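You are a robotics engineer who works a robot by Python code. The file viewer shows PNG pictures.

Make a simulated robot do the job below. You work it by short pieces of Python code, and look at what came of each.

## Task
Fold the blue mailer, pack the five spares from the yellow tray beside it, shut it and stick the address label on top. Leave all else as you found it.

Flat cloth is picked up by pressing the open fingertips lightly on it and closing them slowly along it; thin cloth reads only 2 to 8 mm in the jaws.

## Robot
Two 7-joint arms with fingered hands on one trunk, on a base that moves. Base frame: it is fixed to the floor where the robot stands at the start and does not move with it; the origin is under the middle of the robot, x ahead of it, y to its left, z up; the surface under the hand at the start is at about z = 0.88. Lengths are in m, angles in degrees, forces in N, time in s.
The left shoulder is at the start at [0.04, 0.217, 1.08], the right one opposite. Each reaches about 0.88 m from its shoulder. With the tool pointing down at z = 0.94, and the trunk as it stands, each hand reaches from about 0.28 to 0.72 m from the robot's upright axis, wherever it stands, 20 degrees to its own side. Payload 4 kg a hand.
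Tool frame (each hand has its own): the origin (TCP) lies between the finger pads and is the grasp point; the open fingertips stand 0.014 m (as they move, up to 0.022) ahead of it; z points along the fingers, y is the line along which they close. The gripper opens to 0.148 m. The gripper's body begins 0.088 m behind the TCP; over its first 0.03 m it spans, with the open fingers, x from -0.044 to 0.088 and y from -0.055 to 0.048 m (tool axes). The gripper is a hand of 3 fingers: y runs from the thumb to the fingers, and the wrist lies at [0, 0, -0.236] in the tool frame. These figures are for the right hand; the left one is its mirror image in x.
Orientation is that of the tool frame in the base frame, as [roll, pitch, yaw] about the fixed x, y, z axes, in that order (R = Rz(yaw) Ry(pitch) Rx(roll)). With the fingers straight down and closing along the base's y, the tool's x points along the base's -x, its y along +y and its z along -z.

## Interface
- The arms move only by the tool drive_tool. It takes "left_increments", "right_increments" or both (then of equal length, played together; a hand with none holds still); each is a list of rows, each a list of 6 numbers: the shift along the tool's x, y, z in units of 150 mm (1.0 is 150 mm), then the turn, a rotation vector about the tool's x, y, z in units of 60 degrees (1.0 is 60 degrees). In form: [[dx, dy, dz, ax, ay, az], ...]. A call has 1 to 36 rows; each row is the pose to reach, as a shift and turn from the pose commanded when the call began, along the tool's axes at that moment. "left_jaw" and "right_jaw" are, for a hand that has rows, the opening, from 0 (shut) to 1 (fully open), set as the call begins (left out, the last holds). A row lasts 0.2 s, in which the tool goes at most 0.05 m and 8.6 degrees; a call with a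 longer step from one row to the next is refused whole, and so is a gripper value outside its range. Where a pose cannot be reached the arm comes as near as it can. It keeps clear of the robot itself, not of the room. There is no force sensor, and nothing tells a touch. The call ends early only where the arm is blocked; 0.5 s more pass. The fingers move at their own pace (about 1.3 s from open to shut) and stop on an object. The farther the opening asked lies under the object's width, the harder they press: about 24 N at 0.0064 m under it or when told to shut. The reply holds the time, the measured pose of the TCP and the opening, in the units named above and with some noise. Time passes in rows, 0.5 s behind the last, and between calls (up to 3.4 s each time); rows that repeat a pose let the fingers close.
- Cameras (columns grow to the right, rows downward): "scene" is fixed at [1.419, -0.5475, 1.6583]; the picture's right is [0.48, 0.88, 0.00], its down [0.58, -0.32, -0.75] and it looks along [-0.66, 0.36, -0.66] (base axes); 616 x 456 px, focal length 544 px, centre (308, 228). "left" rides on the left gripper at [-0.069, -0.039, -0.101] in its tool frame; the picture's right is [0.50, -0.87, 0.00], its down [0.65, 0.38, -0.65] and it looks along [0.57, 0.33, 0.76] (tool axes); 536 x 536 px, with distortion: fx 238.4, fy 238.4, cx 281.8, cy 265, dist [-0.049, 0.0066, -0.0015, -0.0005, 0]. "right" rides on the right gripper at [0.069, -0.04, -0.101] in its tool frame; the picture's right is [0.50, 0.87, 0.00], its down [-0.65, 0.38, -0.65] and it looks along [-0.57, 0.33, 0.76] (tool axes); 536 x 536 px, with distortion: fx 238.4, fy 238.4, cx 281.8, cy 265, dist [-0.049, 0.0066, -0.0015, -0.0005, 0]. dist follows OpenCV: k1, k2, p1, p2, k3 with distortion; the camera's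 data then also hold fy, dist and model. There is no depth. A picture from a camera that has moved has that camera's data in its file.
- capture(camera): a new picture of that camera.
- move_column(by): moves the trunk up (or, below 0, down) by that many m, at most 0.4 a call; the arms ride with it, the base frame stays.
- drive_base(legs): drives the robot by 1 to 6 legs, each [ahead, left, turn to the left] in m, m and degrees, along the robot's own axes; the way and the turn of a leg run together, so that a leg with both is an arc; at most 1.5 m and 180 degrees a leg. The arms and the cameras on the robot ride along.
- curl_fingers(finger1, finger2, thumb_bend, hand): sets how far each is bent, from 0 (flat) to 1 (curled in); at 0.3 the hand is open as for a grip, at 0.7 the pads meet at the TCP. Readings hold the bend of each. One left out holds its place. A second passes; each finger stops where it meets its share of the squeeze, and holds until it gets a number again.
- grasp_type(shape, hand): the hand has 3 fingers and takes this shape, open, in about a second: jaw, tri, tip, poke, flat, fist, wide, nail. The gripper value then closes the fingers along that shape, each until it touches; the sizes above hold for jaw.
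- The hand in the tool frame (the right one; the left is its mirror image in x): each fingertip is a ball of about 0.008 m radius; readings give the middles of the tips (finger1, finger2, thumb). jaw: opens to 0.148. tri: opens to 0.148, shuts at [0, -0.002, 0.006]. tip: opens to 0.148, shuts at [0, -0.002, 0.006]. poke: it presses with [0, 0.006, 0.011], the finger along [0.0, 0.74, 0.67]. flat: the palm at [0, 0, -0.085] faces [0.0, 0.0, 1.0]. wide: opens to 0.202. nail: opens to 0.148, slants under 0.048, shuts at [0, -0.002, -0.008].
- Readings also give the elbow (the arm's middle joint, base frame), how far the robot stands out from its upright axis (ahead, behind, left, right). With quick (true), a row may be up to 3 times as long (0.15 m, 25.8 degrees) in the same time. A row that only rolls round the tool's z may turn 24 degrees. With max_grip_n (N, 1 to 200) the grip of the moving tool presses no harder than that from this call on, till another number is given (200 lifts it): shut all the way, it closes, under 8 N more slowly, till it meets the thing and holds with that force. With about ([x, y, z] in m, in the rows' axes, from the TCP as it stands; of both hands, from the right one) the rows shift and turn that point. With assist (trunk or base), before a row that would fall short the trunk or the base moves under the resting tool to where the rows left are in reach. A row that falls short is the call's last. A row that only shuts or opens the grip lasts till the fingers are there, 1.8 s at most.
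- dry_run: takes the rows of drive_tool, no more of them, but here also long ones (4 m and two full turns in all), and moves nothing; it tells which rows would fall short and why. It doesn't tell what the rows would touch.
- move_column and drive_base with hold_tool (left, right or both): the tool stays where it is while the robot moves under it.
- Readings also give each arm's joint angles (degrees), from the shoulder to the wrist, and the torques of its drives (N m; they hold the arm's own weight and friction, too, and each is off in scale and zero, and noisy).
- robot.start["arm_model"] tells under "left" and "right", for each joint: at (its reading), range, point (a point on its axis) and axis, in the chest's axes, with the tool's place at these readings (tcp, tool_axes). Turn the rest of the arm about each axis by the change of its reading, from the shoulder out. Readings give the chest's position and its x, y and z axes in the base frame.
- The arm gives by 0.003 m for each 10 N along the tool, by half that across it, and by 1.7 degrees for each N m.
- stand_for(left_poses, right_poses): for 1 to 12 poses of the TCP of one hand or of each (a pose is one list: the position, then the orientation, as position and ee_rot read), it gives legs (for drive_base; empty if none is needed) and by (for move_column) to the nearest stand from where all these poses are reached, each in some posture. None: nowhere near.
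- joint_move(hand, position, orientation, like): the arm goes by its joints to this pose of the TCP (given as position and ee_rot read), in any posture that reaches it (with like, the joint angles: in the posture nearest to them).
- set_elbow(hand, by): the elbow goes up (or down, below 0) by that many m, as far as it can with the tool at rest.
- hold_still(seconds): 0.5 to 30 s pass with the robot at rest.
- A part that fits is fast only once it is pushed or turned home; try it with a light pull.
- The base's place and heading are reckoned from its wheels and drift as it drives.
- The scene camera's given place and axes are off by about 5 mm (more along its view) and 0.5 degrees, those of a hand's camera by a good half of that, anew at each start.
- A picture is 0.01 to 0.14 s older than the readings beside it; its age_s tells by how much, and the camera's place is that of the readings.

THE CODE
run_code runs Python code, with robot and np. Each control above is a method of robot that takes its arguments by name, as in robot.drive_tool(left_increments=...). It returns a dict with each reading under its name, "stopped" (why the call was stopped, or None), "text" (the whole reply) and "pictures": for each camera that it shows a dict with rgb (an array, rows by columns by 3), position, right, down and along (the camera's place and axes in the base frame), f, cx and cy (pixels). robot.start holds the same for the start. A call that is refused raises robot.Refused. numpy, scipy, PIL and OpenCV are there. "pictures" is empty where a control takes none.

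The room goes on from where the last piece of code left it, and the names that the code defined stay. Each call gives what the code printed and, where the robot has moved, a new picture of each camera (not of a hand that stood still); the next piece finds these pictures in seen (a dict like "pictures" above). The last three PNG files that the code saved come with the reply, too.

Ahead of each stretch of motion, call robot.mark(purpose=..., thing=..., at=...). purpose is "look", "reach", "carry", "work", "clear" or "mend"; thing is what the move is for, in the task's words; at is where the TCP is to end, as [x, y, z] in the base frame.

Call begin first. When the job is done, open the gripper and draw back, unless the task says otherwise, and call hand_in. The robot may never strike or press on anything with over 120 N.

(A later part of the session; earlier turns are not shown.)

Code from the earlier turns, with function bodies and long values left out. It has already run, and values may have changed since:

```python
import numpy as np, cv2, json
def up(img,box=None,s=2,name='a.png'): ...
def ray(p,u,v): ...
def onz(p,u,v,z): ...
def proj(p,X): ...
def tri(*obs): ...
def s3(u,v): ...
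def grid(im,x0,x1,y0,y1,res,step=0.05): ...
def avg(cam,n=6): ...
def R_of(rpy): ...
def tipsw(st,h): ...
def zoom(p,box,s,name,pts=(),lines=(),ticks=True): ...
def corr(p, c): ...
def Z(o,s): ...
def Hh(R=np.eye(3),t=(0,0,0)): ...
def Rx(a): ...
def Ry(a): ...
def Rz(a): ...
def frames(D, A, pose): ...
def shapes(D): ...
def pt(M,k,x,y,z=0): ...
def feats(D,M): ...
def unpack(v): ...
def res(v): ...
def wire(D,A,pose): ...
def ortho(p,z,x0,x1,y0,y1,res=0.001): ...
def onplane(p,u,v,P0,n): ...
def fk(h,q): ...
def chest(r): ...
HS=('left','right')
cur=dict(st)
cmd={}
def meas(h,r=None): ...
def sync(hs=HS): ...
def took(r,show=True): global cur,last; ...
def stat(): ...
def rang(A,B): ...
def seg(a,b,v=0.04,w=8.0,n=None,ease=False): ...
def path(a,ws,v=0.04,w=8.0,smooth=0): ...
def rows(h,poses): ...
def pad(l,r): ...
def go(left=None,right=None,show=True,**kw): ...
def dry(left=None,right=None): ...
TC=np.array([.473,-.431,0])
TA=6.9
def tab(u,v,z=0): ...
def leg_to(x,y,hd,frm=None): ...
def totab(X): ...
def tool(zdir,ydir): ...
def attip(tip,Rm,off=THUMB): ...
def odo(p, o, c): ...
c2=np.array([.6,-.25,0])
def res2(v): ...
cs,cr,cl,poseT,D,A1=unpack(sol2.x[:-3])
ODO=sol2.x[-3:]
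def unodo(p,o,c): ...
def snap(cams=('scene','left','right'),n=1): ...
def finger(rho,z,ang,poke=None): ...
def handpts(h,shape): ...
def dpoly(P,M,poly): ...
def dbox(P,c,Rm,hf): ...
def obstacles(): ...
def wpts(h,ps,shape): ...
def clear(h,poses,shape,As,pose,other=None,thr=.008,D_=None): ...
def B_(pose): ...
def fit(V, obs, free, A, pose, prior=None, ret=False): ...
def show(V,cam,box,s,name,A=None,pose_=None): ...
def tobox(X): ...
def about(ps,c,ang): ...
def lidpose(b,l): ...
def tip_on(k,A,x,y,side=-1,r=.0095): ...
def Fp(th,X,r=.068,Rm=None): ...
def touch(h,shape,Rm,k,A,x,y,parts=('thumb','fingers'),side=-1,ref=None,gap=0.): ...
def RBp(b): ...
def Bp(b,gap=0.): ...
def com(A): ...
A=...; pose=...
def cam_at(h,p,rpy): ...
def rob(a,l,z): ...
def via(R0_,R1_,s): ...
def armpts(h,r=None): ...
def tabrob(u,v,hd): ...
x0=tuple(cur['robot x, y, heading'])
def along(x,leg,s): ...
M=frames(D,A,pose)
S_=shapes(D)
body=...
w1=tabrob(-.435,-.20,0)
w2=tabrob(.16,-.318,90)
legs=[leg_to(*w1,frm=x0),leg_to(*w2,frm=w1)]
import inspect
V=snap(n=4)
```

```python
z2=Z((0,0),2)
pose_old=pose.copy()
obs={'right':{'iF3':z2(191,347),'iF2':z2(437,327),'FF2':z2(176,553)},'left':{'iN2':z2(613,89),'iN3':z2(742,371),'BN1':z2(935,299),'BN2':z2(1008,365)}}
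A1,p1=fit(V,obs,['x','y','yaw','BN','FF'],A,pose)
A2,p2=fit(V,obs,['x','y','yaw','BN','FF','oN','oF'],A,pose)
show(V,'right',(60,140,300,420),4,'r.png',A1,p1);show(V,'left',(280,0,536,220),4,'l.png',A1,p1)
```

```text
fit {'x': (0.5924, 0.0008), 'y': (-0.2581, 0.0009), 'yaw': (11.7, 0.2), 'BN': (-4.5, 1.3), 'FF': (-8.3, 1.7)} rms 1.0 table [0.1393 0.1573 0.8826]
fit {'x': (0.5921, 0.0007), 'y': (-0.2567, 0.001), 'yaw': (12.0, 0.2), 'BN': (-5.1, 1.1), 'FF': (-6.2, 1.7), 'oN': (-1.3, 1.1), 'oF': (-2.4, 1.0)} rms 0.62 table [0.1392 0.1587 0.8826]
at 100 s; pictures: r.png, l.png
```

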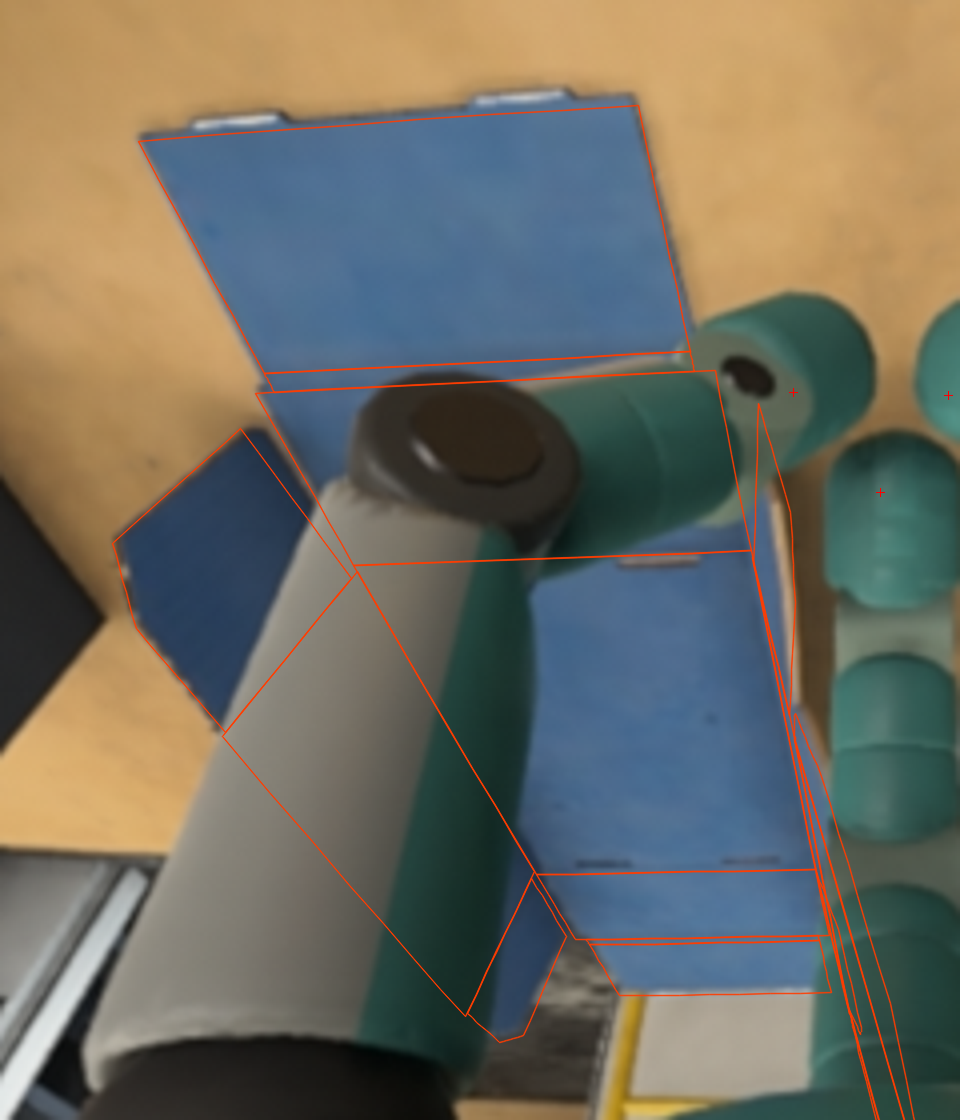

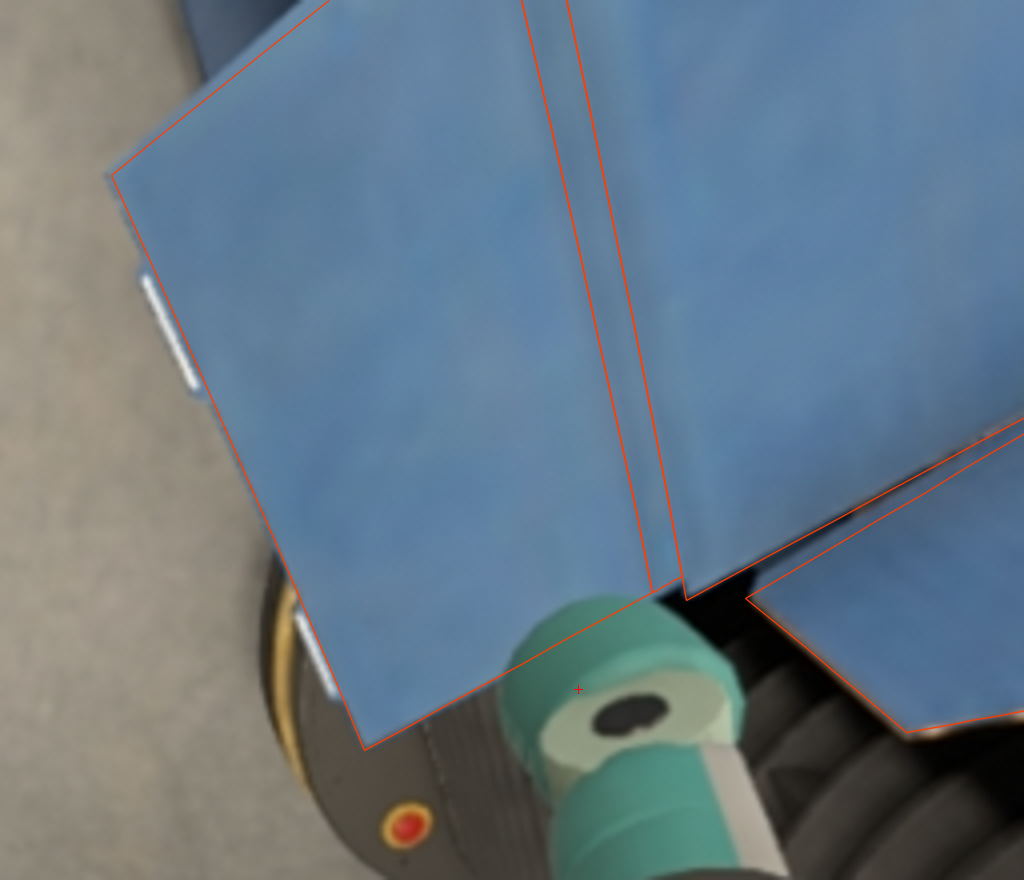

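```python
true_p=c2+Rz(ODO[2])@(pose_old[:3]-c2)+[ODO[0],ODO[1],0]; true_yaw=pose_old[3]+ODO[2]
pose=(p1+p2)/2; A={**A,'BN':-5,'FF':-7}
o2=true_yaw-pose[3]; d=true_p-(c2+Rz(o2)@(pose[:3]-c2)); ODO=np.array([d[0],d[1],o2]); print('ODO',ODO,pose)
TC_old,TA_old=np.array(TC),TA
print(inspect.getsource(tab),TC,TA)
bx,Rb=B_(pose)
RL=Rb@tool((0,0,-1),(-1,0,0)); RRh=cmd['right'][1]
TT=np.array([0,-.082,.006])
def ear_arc(k,angs,A,lx=.021,ly=.058):
    sg=1 if k in('FN','BF') else -1
    return [tip_on(k,{**A,k:a},sg*lx,ly) for a in angs]
arcB=ear_arc('BN',np.arange(-15,161,12.5),A)
print(np.array([tobox(p) for p in arcB]).round(3))
L0p=path(cmd['left'],[attip(bx(-.225,-.10,.06),RL,TT),attip(arcB[0]+Rb@[-.012,-.004,.004],RL,TT)],v=.03,smooth=1)
R0p=path(cmd['right'],[(bx(.23,-.01,.14),RRh),(bx(.07,.005,.09),RRh),(bx(.05,.005,.03),RRh,.03),(bx(.05,.005,.005),RRh,.01)],v=.04,smooth=1)
LB=[attip(p,RL,TT) for p in arcB]
clear('left',L0p,1.,A,pose);clear('right',R0p,.03,A,pose)
print('sweep');clear('left',LB,1.,[{**A,'BN':max(a,-5)} for a in np.arange(-15,161,12.5)],pose,other=('right',R0p[-1],.03))
dry(L0p+LB,R0p);print(len(L0p),len(R0p))
```

```text
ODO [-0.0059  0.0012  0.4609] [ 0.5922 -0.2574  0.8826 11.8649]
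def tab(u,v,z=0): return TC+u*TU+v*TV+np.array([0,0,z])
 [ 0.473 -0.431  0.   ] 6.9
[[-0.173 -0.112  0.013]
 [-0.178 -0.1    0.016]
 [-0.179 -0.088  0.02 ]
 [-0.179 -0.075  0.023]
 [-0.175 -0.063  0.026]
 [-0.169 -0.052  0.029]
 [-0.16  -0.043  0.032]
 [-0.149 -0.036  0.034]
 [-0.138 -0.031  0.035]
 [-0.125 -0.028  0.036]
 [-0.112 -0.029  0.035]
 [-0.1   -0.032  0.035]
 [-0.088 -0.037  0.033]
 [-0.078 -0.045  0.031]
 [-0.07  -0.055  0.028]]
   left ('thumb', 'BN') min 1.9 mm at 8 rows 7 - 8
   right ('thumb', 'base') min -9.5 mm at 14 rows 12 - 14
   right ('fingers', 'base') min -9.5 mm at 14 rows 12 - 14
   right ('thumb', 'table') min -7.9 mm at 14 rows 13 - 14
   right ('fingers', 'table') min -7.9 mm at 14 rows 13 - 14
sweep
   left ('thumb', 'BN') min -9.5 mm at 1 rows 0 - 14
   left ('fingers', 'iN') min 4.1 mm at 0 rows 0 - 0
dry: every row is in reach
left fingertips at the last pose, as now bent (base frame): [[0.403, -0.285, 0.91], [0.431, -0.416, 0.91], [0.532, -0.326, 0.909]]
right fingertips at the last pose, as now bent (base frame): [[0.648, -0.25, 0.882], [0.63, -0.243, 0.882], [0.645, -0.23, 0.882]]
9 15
at 100 s; pictures: scene
```

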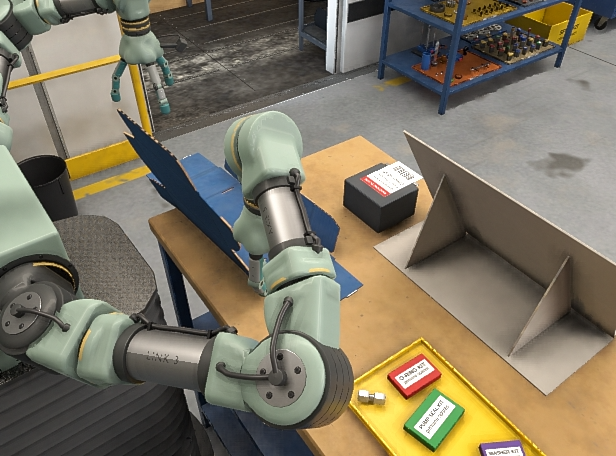

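```python
angs=np.arange(-15,161,12.5)
arcB=ear_arc('BN',angs,A,lx=.023)
tl=lambda a:16*max(0,np.cos(np.radians(a)))
RLa=lambda ph:Rb@Rx(ph)@tool((0,0,-1),(-1,0,0))
LB=[attip(p,RLa(tl(a)),TT) for p,a in zip(arcB,angs)]
L0p=path(cmd['left'],[attip(bx(-.225,-.105,.055),RLa(12),TT),attip(arcB[0]+Rb@[-.010,-.004,.003],RLa(16),TT)],v=.018,smooth=1)
clear('left',L0p,1.,A,pose)
print('sweep');clear('left',LB,1.,[{**A,'BN':max(a,-5)} for a in angs],pose,other=('right',R0p[-1],.03))
print(len(L0p),len(R0p))
for ps,a in zip(LB,angs):
    M=frames(D,{**A,'BN':a},pose);P,rr=wpts('left',ps,1.)['thumb'];dd=dpoly(P,M['BN'],shapes(D)['BN'])-rr;print(a,(dd.min()*1000).round(1),dd.argmin(),end=' | ')
```

```text
left ('thumb', 'BN') min 5.6 mm at 10 rows 10 - 11
sweep
   left ('thumb', 'BN') min -0.0 mm at 11 rows 1 - 14
13 15
-15.0 -3.2 5 | -2.5 0.0 9 | 10.0 0.0 9 | 22.5 0.0 9 | 35.0 0.0 9 | 47.5 0.0 9 | 60.0 0.0 9 | 72.5 -0.0 9 | 85.0 0.0 9 | 97.5 0.0 9 | 110.0 0.0 9 | 122.5 -0.0 9 | 135.0 -0.0 9 | 147.5 -0.0 9 | 160.0 -0.0 9 |
at 100 s; pictures: none, as the robot has not moved
```

```python
robot.mark(purpose='reach',thing='blue mailer: floor and near back ear',at=[float(v) for v in L0p[-1][0]])
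go(L0p,R0p)
robot.mark(purpose='work',thing='blue mailer: near back ear',at=[float(v) for v in LB[-1][0]])
go(LB)
V=snap(n=2);Ax={**A,'BN':160}
show(V,'left',(0,0,536,536),2,'l.png',Ax,pose);show(V,'right',(0,0,536,536),2,'r.png',Ax,pose);show(V,'scene',(60,60,400,340),3,'s.png',Ax,pose)
```

```text
left [ 0.3257 -0.4237  0.9336] [-179.9, 13.0, -78.0] err mm [-31.5   3.4  27. ] deg [ 0.1  3.  -0.1] gap 0.1475 bend [0.3, 0.3, 0.3] 
   q [117.4, 71.1, -99.4, 144.4, -119.1, 108.6, -48.8] tau [8.74, -5.25, 5.27, -2.28, -0.28, -0.14, 0.03] elb [0.1, -0.6248, 1.1438]
right [ 0.6506 -0.2391  0.932 ] [179.9, -0.4, -21.3] err mm [10.5  3.1 44.4] deg [0.1 0.1 0. ] gap 0.0074 bend [0.68, 0.68, 0.68] 
   q [92.6, 19.4, -76.7, 99.3, -132.6, 130.7, 63.2] tau [13.97, 1.04, 7.41, 0.13, 0.12, -0.06, 0.02] elb [0.9226, -0.2776, 1.1028]
t 103.5 chest [0.6713, -0.7068, 1.0791]
left [ 0.424  -0.3402  0.9421] [-179.8, -3.0, -77.9] err mm [-31.    2.7  23.1] deg [ 0.2  3.  -0.2] gap 0.1475 bend [0.3, 0.3, 0.3] 
   q [110.0, 44.2, -97.1, 119.0, -106.5, 109.0, -47.8] tau [14.62, -0.64, 6.08, -1.58, 0.0, -0.1, 0.06] elb [0.1824, -0.4787, 1.1753]
right [ 0.6508 -0.2391  0.932 ] [179.9, -0.2, -21.3] err mm [10.7  3.1 44.4] deg [ 0.1 -0.1 -0. ] gap 0.0074 bend [0.68, 0.68, 0.68] 
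   q [92.3, 19.4, -76.7, 99.6, -132.9, 130.5, 63.5] tau [13.62, 1.11, 7.17, 0.21, 0.15, -0.08, -0.06] elb [0.9212, -0.2741, 1.1037]
t 107.1 chest [0.6707, -0.7073, 1.0824]
at 107 s; pictures: scene, right, left, l.png, r.png, s.png
```

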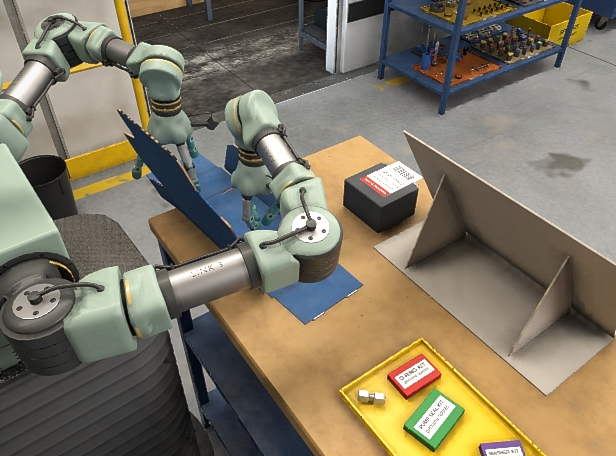

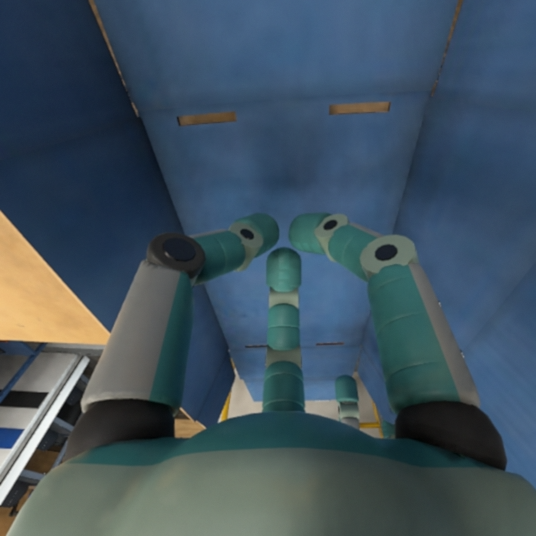

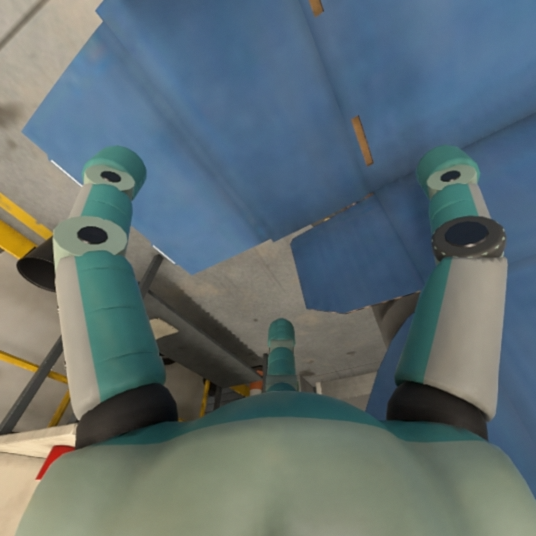

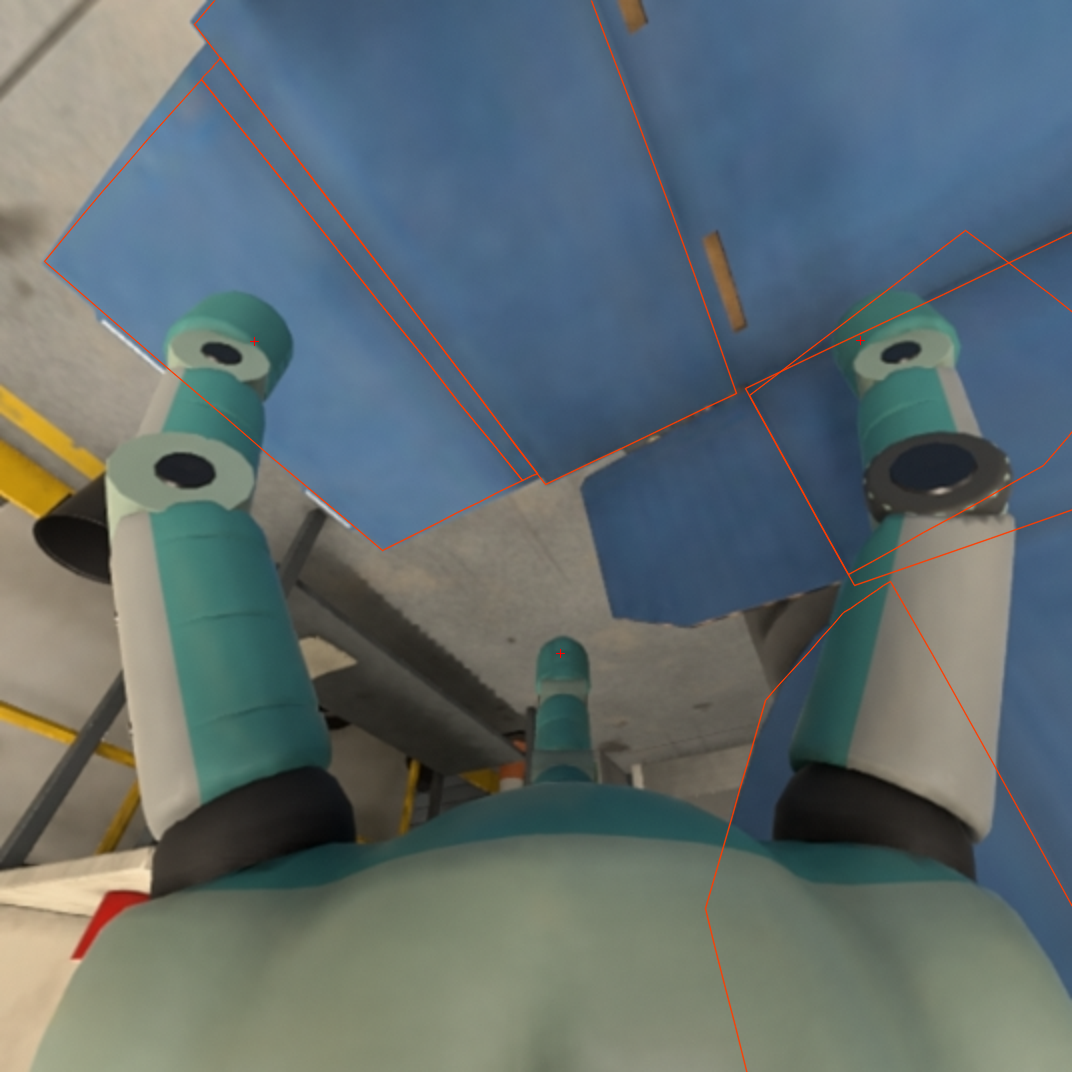

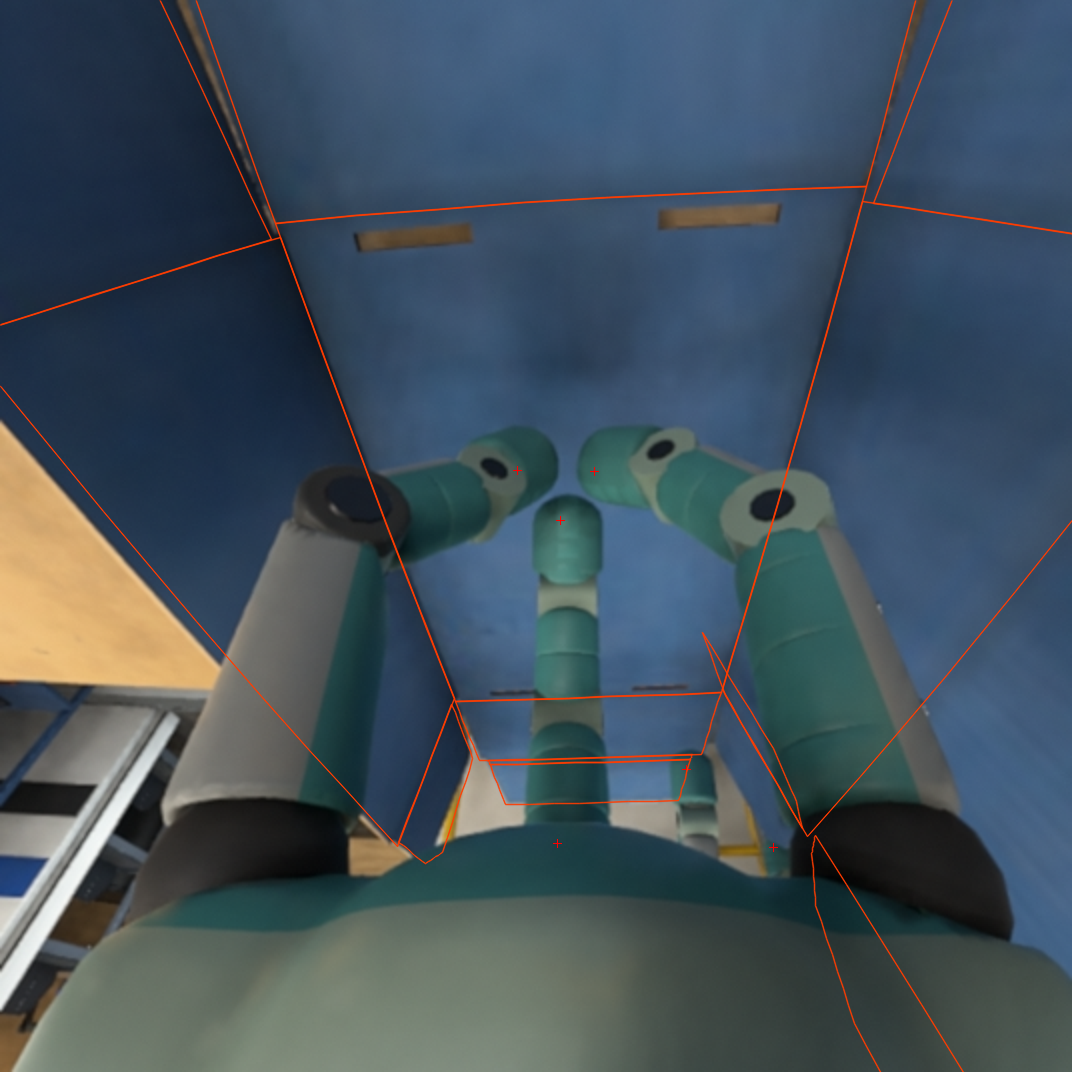

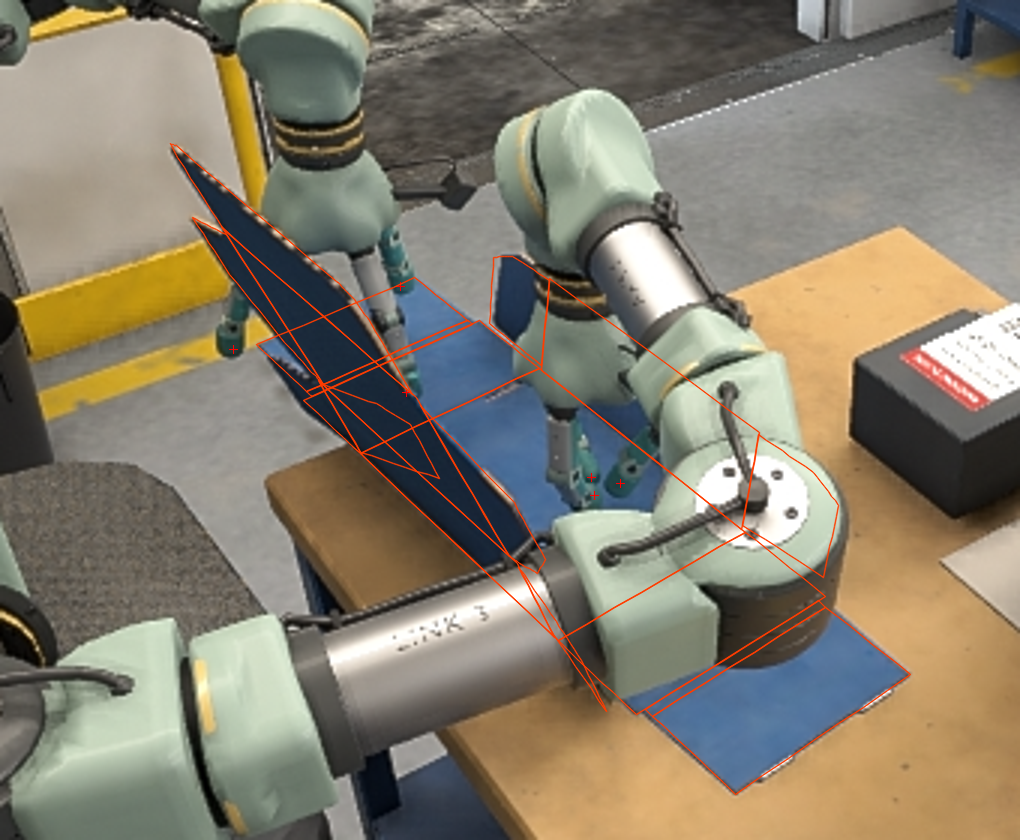

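```python
print(last['text']);print([k for k in last if k!='pictures'])
print([(j['range']) for j in robot.start['arm_model']['left']['joints']] if 'joints' in robot.start['arm_model']['left'] else robot.start['arm_model']['left'])
print([ (np.linalg.norm(p[0]-np.array([0.3257,-0.4237,0.9336]))*1000).round(1) for p in L0p])
print([ (np.linalg.norm(p[0]-np.array([0.6506,-0.2391,0.932]))*1000).round(1) for p in R0p])
```

```text
time_s: 107.1
left_position: [0.424, -0.3402, 0.9421]
left_ee_rot: [-179.8, -3.0, -77.9]
left_finger_gap: 0.1475
left_shape: jaw
left_bend: [0.3, 0.3, 0.3]
left_fingertips: [[-0.0708, 0.0408, 0.0057], [0.0708, 0.0412, 0.0064], [0.0, -0.0814, 0.006]]
left_joint angles: [110.0, 44.2, -97.1, 119.0, -106.5, 109.0, -47.8]
left_joint torques: [14.62, -0.64, 6.08, -1.58, 0.0, -0.1, 0.06]
left_elbow: [0.1824, -0.4787, 1.1753]
right_position: [0.6508, -0.2391, 0.932]
right_ee_rot: [179.9, -0.2, -21.3]
right_finger_gap: 0.0074
right_shape: jaw
right_bend: [0.68, 0.68, 0.68]
right_fingertips: [[0.0094, 0.0061, 0.0062], [-0.01, 0.0068, 0.0063], [-0.0003, -0.0121, 0.0058]]
right_joint angles: [92.3, 19.4, -76.7, 99.6, -132.9, 130.5, 63.5]
right_joint torques: [13.62, 1.11, 7.17, 0.21, 0.15, -0.08, -0.06]
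right_elbow: [0.9212, -0.2741, 1.1037]
left joints allow a turn about the tool's z of: [120.0, -250.0]
trunk travel left (down, up): [-0.25, 0.256]
robot x, y, heading: [0.6735, -0.7127, 98.6]
stands out: [0.53, 0.276, 0.517, 0.374]
chest position: [0.6707, -0.7073, 1.0824]
chest axes: [[-0.1503, 0.9886, -0.0047], [-0.9886, -0.1503, -0.0007], [-0.0013, 0.0045, 1.0]]
['stopped', 'text', 'time_s', 'left_position', 'left_ee_rot', 'left_finger_gap', 'left_shape', 'left_bend', 'left_fingertips', 'left_joint angles', 'left_joint torques', 'left_elbow', 'right_position', 'right_ee_rot', 'right_finger_gap', 'right_shape', 'right_bend', 'right_fingertips', 'right_joint angles', 'right_joint torques', 'right_elbow', "left joints allow a turn about the tool's z of", 'trunk travel left (down, up)', 'robot x, y, heading', 'stands out', 'chest position', 'chest axes']
{'at': [122.7, 23.67, -96.23, 87.63, -102.42, 121.65, -67.33], 'range': [[-66.0, 170.0], [-23.0, 147.0], [-147.0, 147.0], [2.0, 144.0], [-164.0, 164.0], [-164.0, 164.0], [-172.0, 172.0]], 'point': [[0.0352, 0.1472, 0.0009], [0.0352, 0.2173, 0.0008], [0.1194, 0.2614, 0.0554], [0.3278, 0.3367, 0.1865], [0.3882, 0.2706, 0.2144], [0.4685, 0.1019, 0.2421], [0.469, 0.1019, 0.1871]], 'axis': [[0.0, -1.0, 0.0007], [-0.5439, 0.0006, 0.8391], [-0.7685, -0.4019, -0.4979], [0.5042, 0.0988, -0.8579], [-0.4254, 0.893, -0.1471], [0.3289, 0.7996, 0.5025], [-0.008, 0.0004, 1.0]], 'slides': [False, False, False, False, False, False, False], 'tcp': [0.4704, 0.1018, 0.0065], 'tool_axes': [[-1.0, -0.001, -0.008], [-0.001, 1.0, -0.0004], [0.008, -0.0004, -1.0]]}
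[np.float64(153.3), np.float64(135.7), np.float64(118.0), np.float64(100.4), np.float64(82.8), np.float64(65.3), np.float64(48.0), np.float64(31.0), np.float64(15.5), np.float64(2.0), np.float64(13.1), np.float64(27.4), np.float64(41.6)]
[np.float64(272.9), np.float64(243.2), np.float64(216.1), np.float64(189.7), np.float64(159.6), np.float64(127.0), np.float64(95.2), np.float64(65.3), np.float64(41.2), np.float64(20.8), np.float64(4.3), np.float64(18.9), np.float64(29.8), np.float64(37.7), np.float64(45.7)]
at 107 s; pictures: none, as the robot has not moved
```

```python
sync()
class Short(Exception): pass
def dryok(left=None,right=None):
    if left and right: left,right=pad(left,right)
    a={}
    for h,ps in(('left',left),('right',right)):
        if ps:
            if len(ps)>36: ps=[ps[int(round(i))] for i in np.linspace(0,len(ps)-1,36)]
            a[h+'_increments']=rows(h,ps)
    t=robot.dry_run(**a)['text']; return t.startswith('every row is in reach'),t
def go(left=None,right=None,show=True,check=True,tol=.02,**kw):
    if left and right: left,right=pad(left,right)
    if check:
        ok,t=dryok(left,right)
        if not ok: raise Short('dry run: '+t)
    n=len(left or right); i=0
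    k=int(np.ceil(n/np.ceil(n/36)))
    while i<n:
        a={}
        for h,ps in(('left',left),('right',right)):
            if ps: a[h+'_increments']=rows(h,ps[i:i+k])
        r=robot.drive_tool(**a,**kw); kw={}
        for h,ps in(('left',left),('right',right)):
            if ps: cmd[h]=ps[i:i+k][-1]
        took(r,False); i+=k
        extra=[l for l in r['text'].split('\n') if l.split(':')[0] not in r or 'short' in l]
        if extra: print('NOTE',extra)
        bad=[h for h,ps in(('left',left),('right',right)) if ps and np.linalg.norm(meas(h)[0]-cmd[h][0])>tol]
        if r.get('stopped') or bad or any('short' in l for l in extra):
            stat(); raise Short(str(r.get('stopped'))+str(bad))
    if show: stat()
    return r
def mk(purpose,thing,ps): robot.mark(purpose=purpose,thing=thing,at=[round(float(v),4) for v in ps[0]])
print(tobox(cmd['left'][0]+cmd['left'][1]@TT),tobox(cmd['right'][0]))
for T0 in (10,7,4):
    tl=lambda a:T0*max(0,np.cos(np.radians(a)))
    LB=[attip(p,RLa(tl(a)),TT) for p,a in zip(arcB,angs)]
    L0p=path(cmd['left'],[attip(bx(-.205,-.06,.04),RLa(0),TT),attip(bx(-.222,-.095,.03),RLa(T0*.5),TT),attip(bx(-.205,-.122,.02),RLa(T0),TT),attip(arcB[0]+Rb@[-.006,-.008,.002],RLa(T0),TT)],v=.03,smooth=0)
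    R0p=path(cmd['right'],[(bx(.05,.005,.022),RRh,.015),(bx(.05,.005,.005),RRh,.007)])
    print(T0,dryok(L0p+LB,R0p)[1][:400])
    clear('left',L0p,1.,A,pose)
```

```text
[-0.0997 -0.0464  0.0538] [0.0611 0.0059 0.0494]
10 left hand would fall short: row 8, 9, 10 (row 8: joint 4 at its end (1 is at the shoulder); short by 0.007 m and 1.0 degrees; another posture of the arm reaches the last pose; with assist the robot looks for a place from which the rows are in reach)
left fingertips at the last pose, as now bent (base frame): [[0.399, -0.28, 0.913], [0.428, -0.42, 0.913], [0.534, -0.325, 0.913]]
right fingertips at
7 every row is in reach
left fingertips at the last pose, as now bent (base frame): [[0.399, -0.28, 0.913], [0.428, -0.42, 0.913], [0.534, -0.325, 0.913]]
right fingertips at the last pose, as now bent (base frame): [[0.644, -0.252, 0.882], [0.625, -0.245, 0.882], [0.641, -0.232, 0.882]]
4 every row is in reach
left fingertips at the last pose, as now bent (base frame): [[0.399, -0.28, 0.913], [0.428, -0.42, 0.913], [0.534, -0.325, 0.913]]
right fingertips at the last pose, as now bent (base frame): [[0.644, -0.252, 0.882], [0.625, -0.245, 0.882], [0.641, -0.232, 0.882]]
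at 107 s; pictures: scene
```

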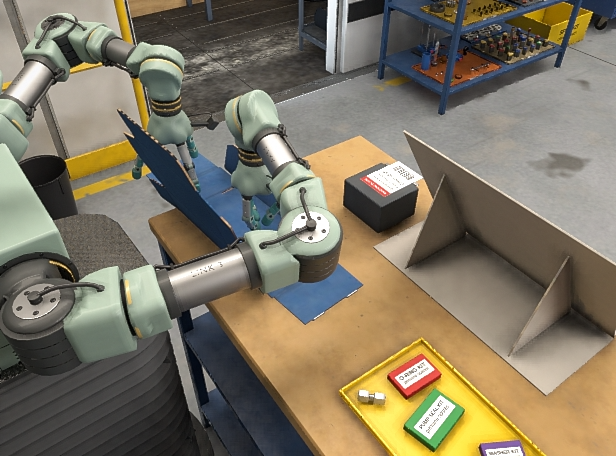

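```python
T0=6
tl=lambda a:T0*max(0,np.cos(np.radians(a)))
LB=[attip(p,RLa(tl(a)),TT) for p,a in zip(arcB,angs)]
L0p=path(cmd['left'],[attip(bx(-.205,-.06,.04),RLa(0),TT),attip(bx(-.222,-.095,.03),RLa(T0*.5),TT),attip(bx(-.205,-.122,.02),RLa(T0),TT),attip(arcB[0]+Rb@[-.006,-.008,.002],RLa(T0),TT)],v=.03,smooth=0)
mk('mend','blue mailer: floor and near back ear (the first sweep missed it)',L0p[-1])
go(L0p,R0p)
mk('work','blue mailer: near back ear',LB[-1])
go(LB)
V=snap(n=2);Ax={**A,'BN':160}
show(V,'left',(0,0,536,536),2,'l.png',Ax,pose);show(V,'right',(140,220,420,460),4,'r.png',Ax,pose)
```

```text
left [ 0.3597 -0.4256  0.9065] [179.9, 6.0, -78.5] err mm [-2.   3.6  0.7] deg [-0.1 -0.   0.4] gap 0.1475 bend [0.3, 0.3, 0.3] 
   q [109.9, 63.6, -98.9, 143.3, -117.2, 106.3, -41.8] tau [10.12, -3.25, 5.22, -1.54, -0.29, -0.01, 0.09] elb [0.1155, -0.5726, 1.1449]
right [ 0.6364 -0.2436  0.8974] [-179.9, 0.0, -21.3] err mm [-3.7 -1.4  9.8] deg [ 0.3 -0.3 -0. ] gap 0.0068 bend [0.68, 0.68, 0.68] 
   q [88.2, 17.8, -77.8, 99.6, -135.2, 127.4, 66.4] tau [8.47, 0.28, 1.45, 0.32, -0.17, -1.15, -0.01] elb [0.9096, -0.274, 1.0784]
t 110.3 chest [0.6705, -0.7082, 1.0826]
left [ 0.4533 -0.3402  0.9203] [179.9, 0.1, -78.4] err mm [-1.7  2.7  1.3] deg [-0.1 -0.1  0.3] gap 0.1475 bend [0.3, 0.3, 0.3] 
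   q [107.3, 40.3, -96.6, 122.9, -109.9, 105.1, -38.8] tau [14.08, -0.99, 6.16, -1.24, 0.1, -0.07, 0.05] elb [0.2002, -0.4531, 1.1643]
right [ 0.6365 -0.2433  0.8975] [-179.8, 0.1, -21.3] err mm [-3.6 -1.1  9.9] deg [ 0.4 -0.4  0. ] gap 0.0064 bend [0.68, 0.68, 0.68] 
   q [88.6, 17.7, -77.7, 99.7, -135.1, 127.6, 66.4] tau [7.52, 0.35, 1.82, 0.48, -0.09, -0.99, -0.02] elb [0.9096, -0.274, 1.0784]
t 114.1 chest [0.6726, -0.7094, 1.0789]
at 114 s; pictures: scene, right, left, l.png, r.png
```

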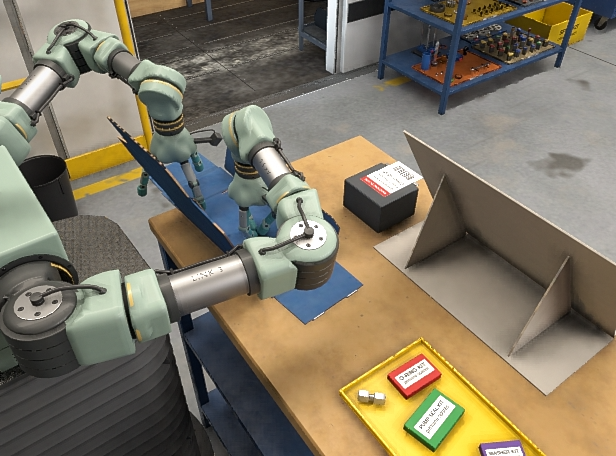

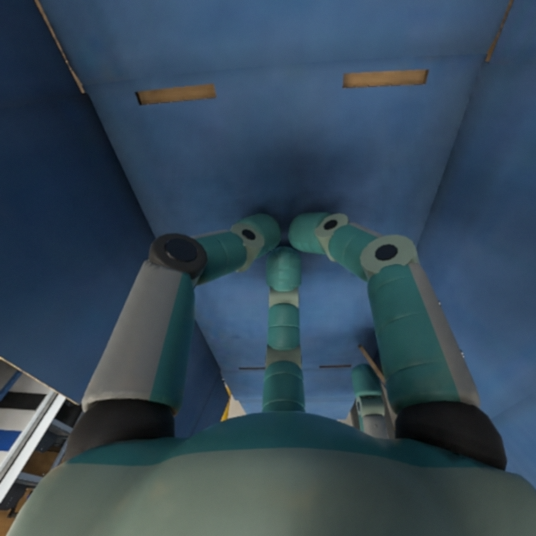

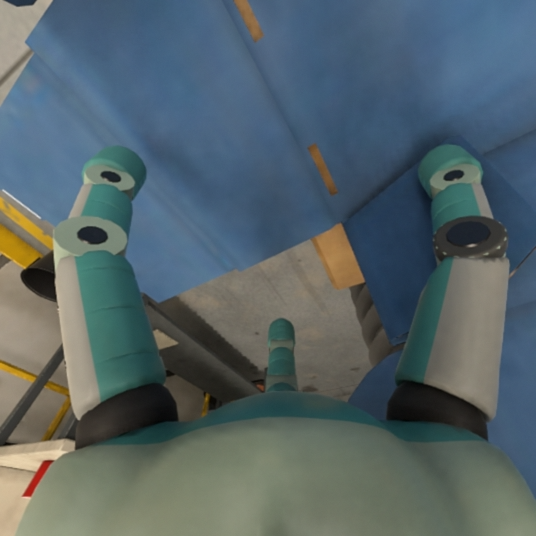

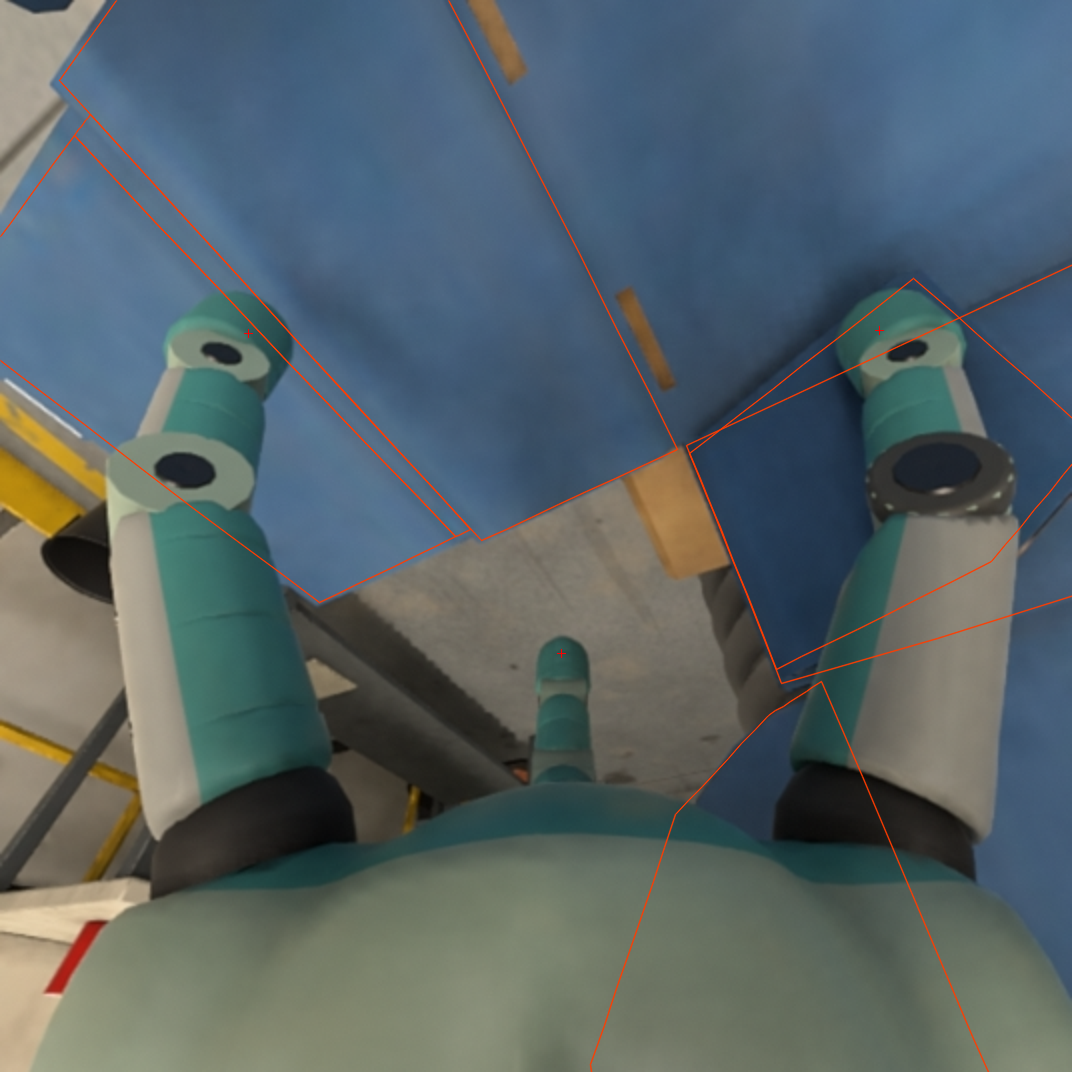

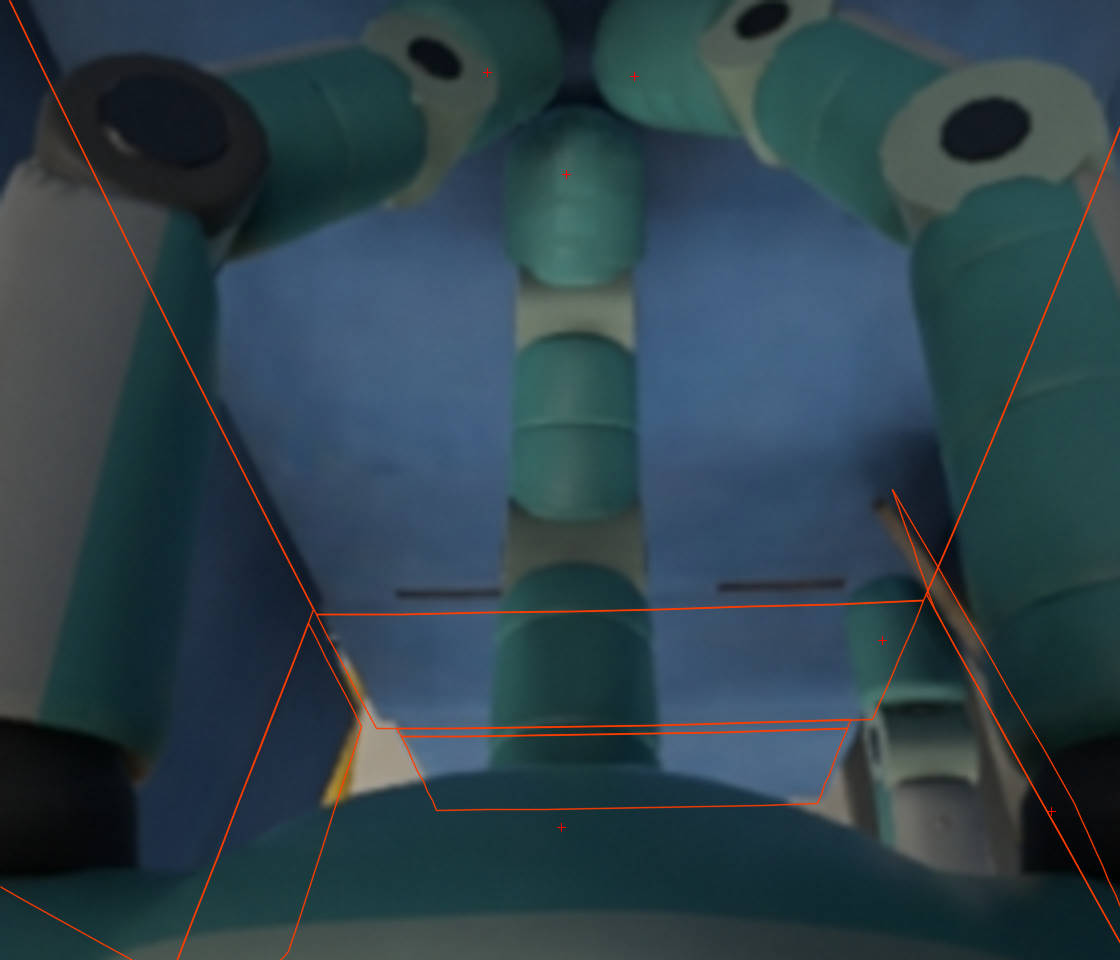

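```python
zr=Z((140,220),4)
zs=show(V,'scene',(80,90,280,270),5,'s.png',{**A,'BN':155,'B':69},pose)
zl=show(V,'left',(300,100,536,400),4,'l.png',None,pose)
Ax,px=fit(V,{'right':{'BN1':zr(878,503),'slNR':zr(781,584)},'left':{'slNR':z2(646,338),'oN2':z2(52,84),'iN3':z2(321,604)}},['BN','x','y','yaw'],{**A,'B':69,'BN':155},pose)
```

```text
fit {'BN': (158.2, 1.3), 'x': (0.5907, 0.0008), 'y': (-0.2548, 0.0013), 'yaw': (12.6, 0.3)} rms 0.72 table [0.138  0.1608 0.8826]
at 114 s; pictures: s.png, l.png
```

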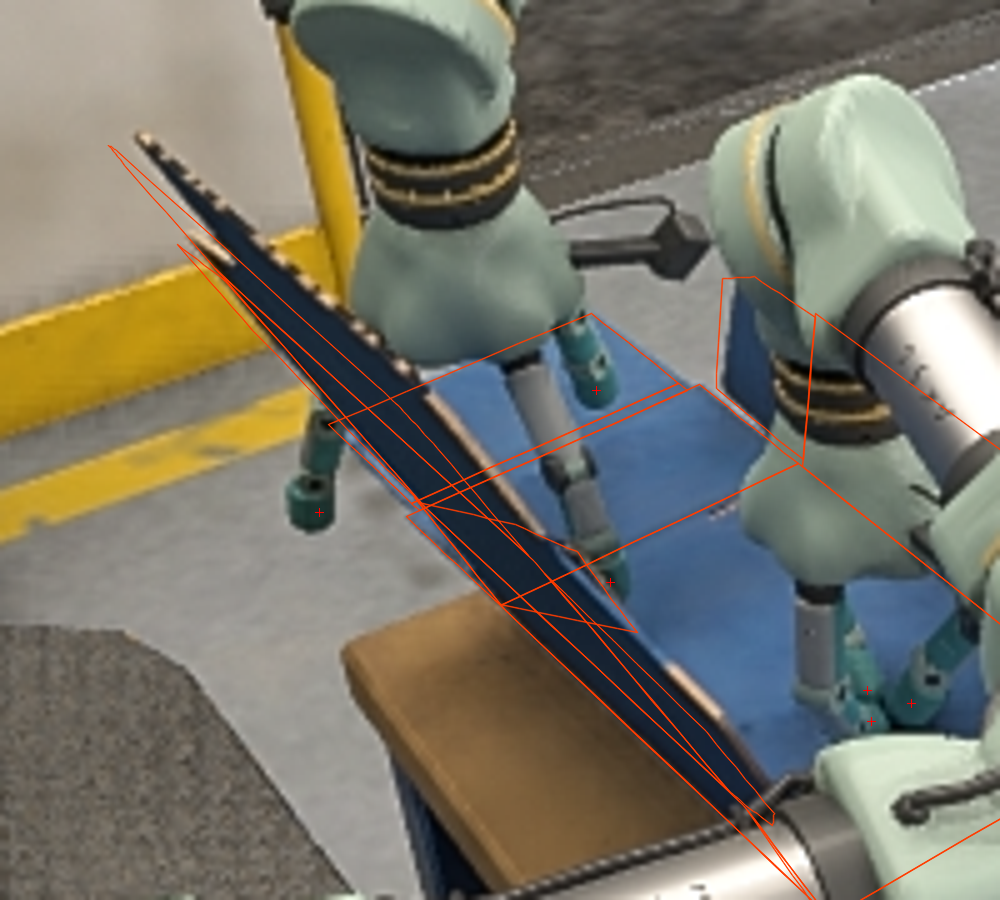

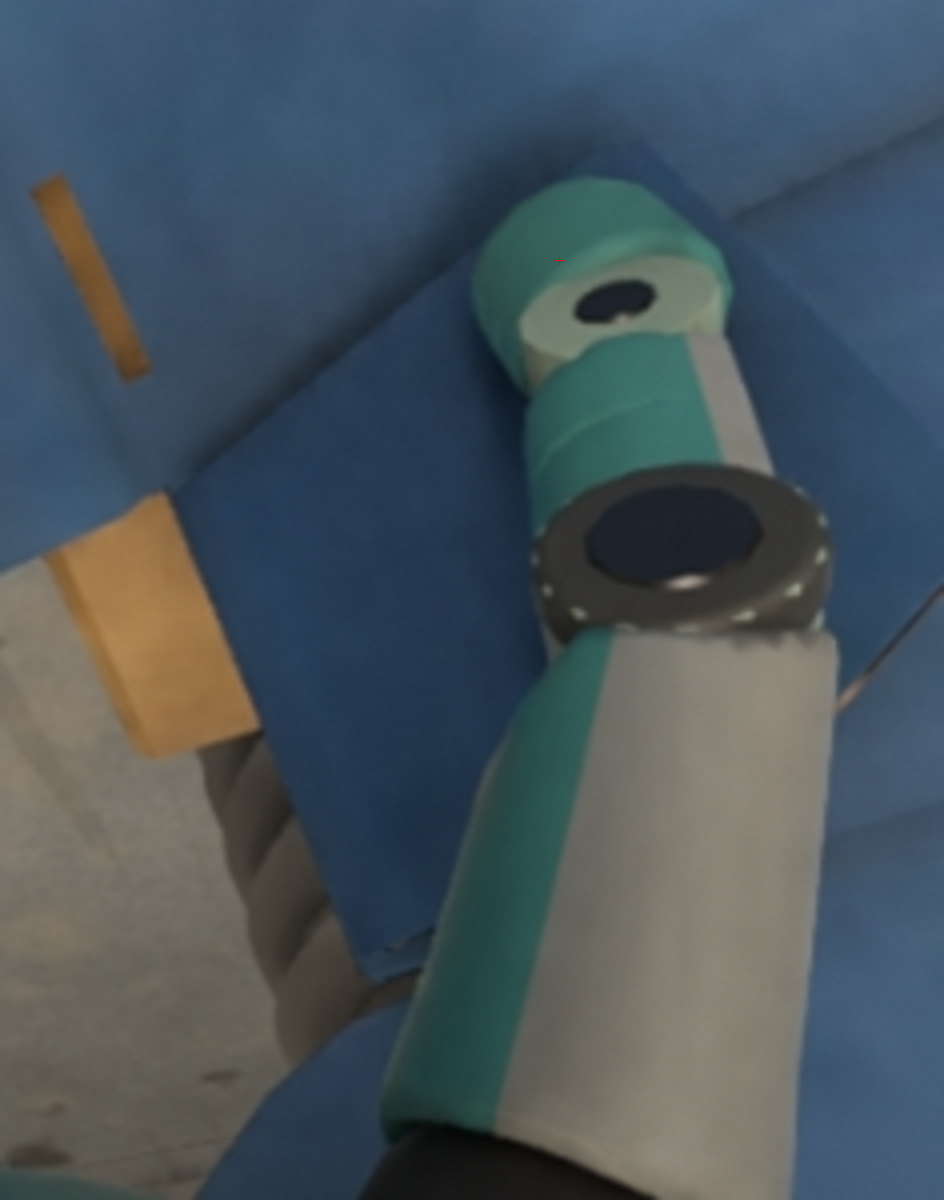

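```python
pose=(pose+px)/2; bx,Rb=B_(pose)
angsF=np.arange(-12,161,12.28)
tlF=lambda a:-10*max(0,np.cos(np.radians(a)))
arcF=ear_arc('FN',angsF,A,lx=.023)
LF=[attip(p,RLa(tlF(a)),TT) for p,a in zip(arcF,angsF)]
back=[attip(p,RLa(0),TT) for p in ear_arc('BN',[140,118,96],A,lx=.023)]
L1=back+path(back[-1],[attip(bx(-.16,-.005,.036),RLa(0),TT),attip(bx(-.213,.06,.03),RLa(-4),TT),attip(bx(-.218,.095,.026),RLa(-7),TT),attip(bx(-.203,.118,.022),RLa(-10),TT),attip(arcF[0]+Rb@[-.004,.005,.001],RLa(-10),TT)],v=.035)
Ab={**A,'BN':88}
clear('left',L1[3:],1.,Ab,pose)
print('sweep');clear('left',LF,1.,[{**Ab,'FN':max(a,-1)} for a in angsF],pose,other=('right',cmd['right'],.03))
print(dryok(L1+LF)[1][:200])
mk('reach','blue mailer: near front ear',L1[-1])
go(L1)
V=snap(n=2)
show(V,'left',(0,0,536,536),2,'l.png',Ab,pose);show(V,'right',(140,220,420,460),4,'r.png',Ab,pose);show(V,'scene',(80,90,280,270),5,'s.png',Ab,pose)
```

```text
sweep
   left ('thumb', 'FN') min -0.3 mm at 1 rows 1 - 14
every row is in reach
left fingertips at the last pose, as now bent (base frame): [[0.376, -0.174, 0.911], [0.406, -0.313, 0.911], [0.512, -0.218, 0.911]]
left [ 0.3119 -0.1984  0.9085] [-179.9, -10.0, -78.0] err mm [-1.1  1.2  0.8] deg [0.1 0.  0.2] gap 0.1463 bend [0.3, 0.3, 0.31] 
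   q [106.4, 34.5, -110.5, 69.0, -105.1, 113.5, -92.7] tau [19.09, -0.05, 5.58, -2.14, -0.01, 0.07, 0.16] elb [0.2253, -0.4297, 1.1576]
right [ 0.636  -0.2435  0.8975] [-179.9, 0.1, -21.3] err mm [-4.1 -1.3  9.9] deg [ 0.3 -0.4 -0. ] gap 0.007 bend [0.68, 0.68, 0.68] 
   q [88.5, 17.8, -77.6, 99.9, -135.1, 127.6, 66.5] tau [8.11, 1.27, 1.26, 0.58, -0.11, -0.79, 0.0] elb [0.909, -0.2738, 1.0768]
t 117.3 chest [0.6722, -0.709, 1.0789]
at 117 s; pictures: scene, left, l.png, r.png, s.png
```

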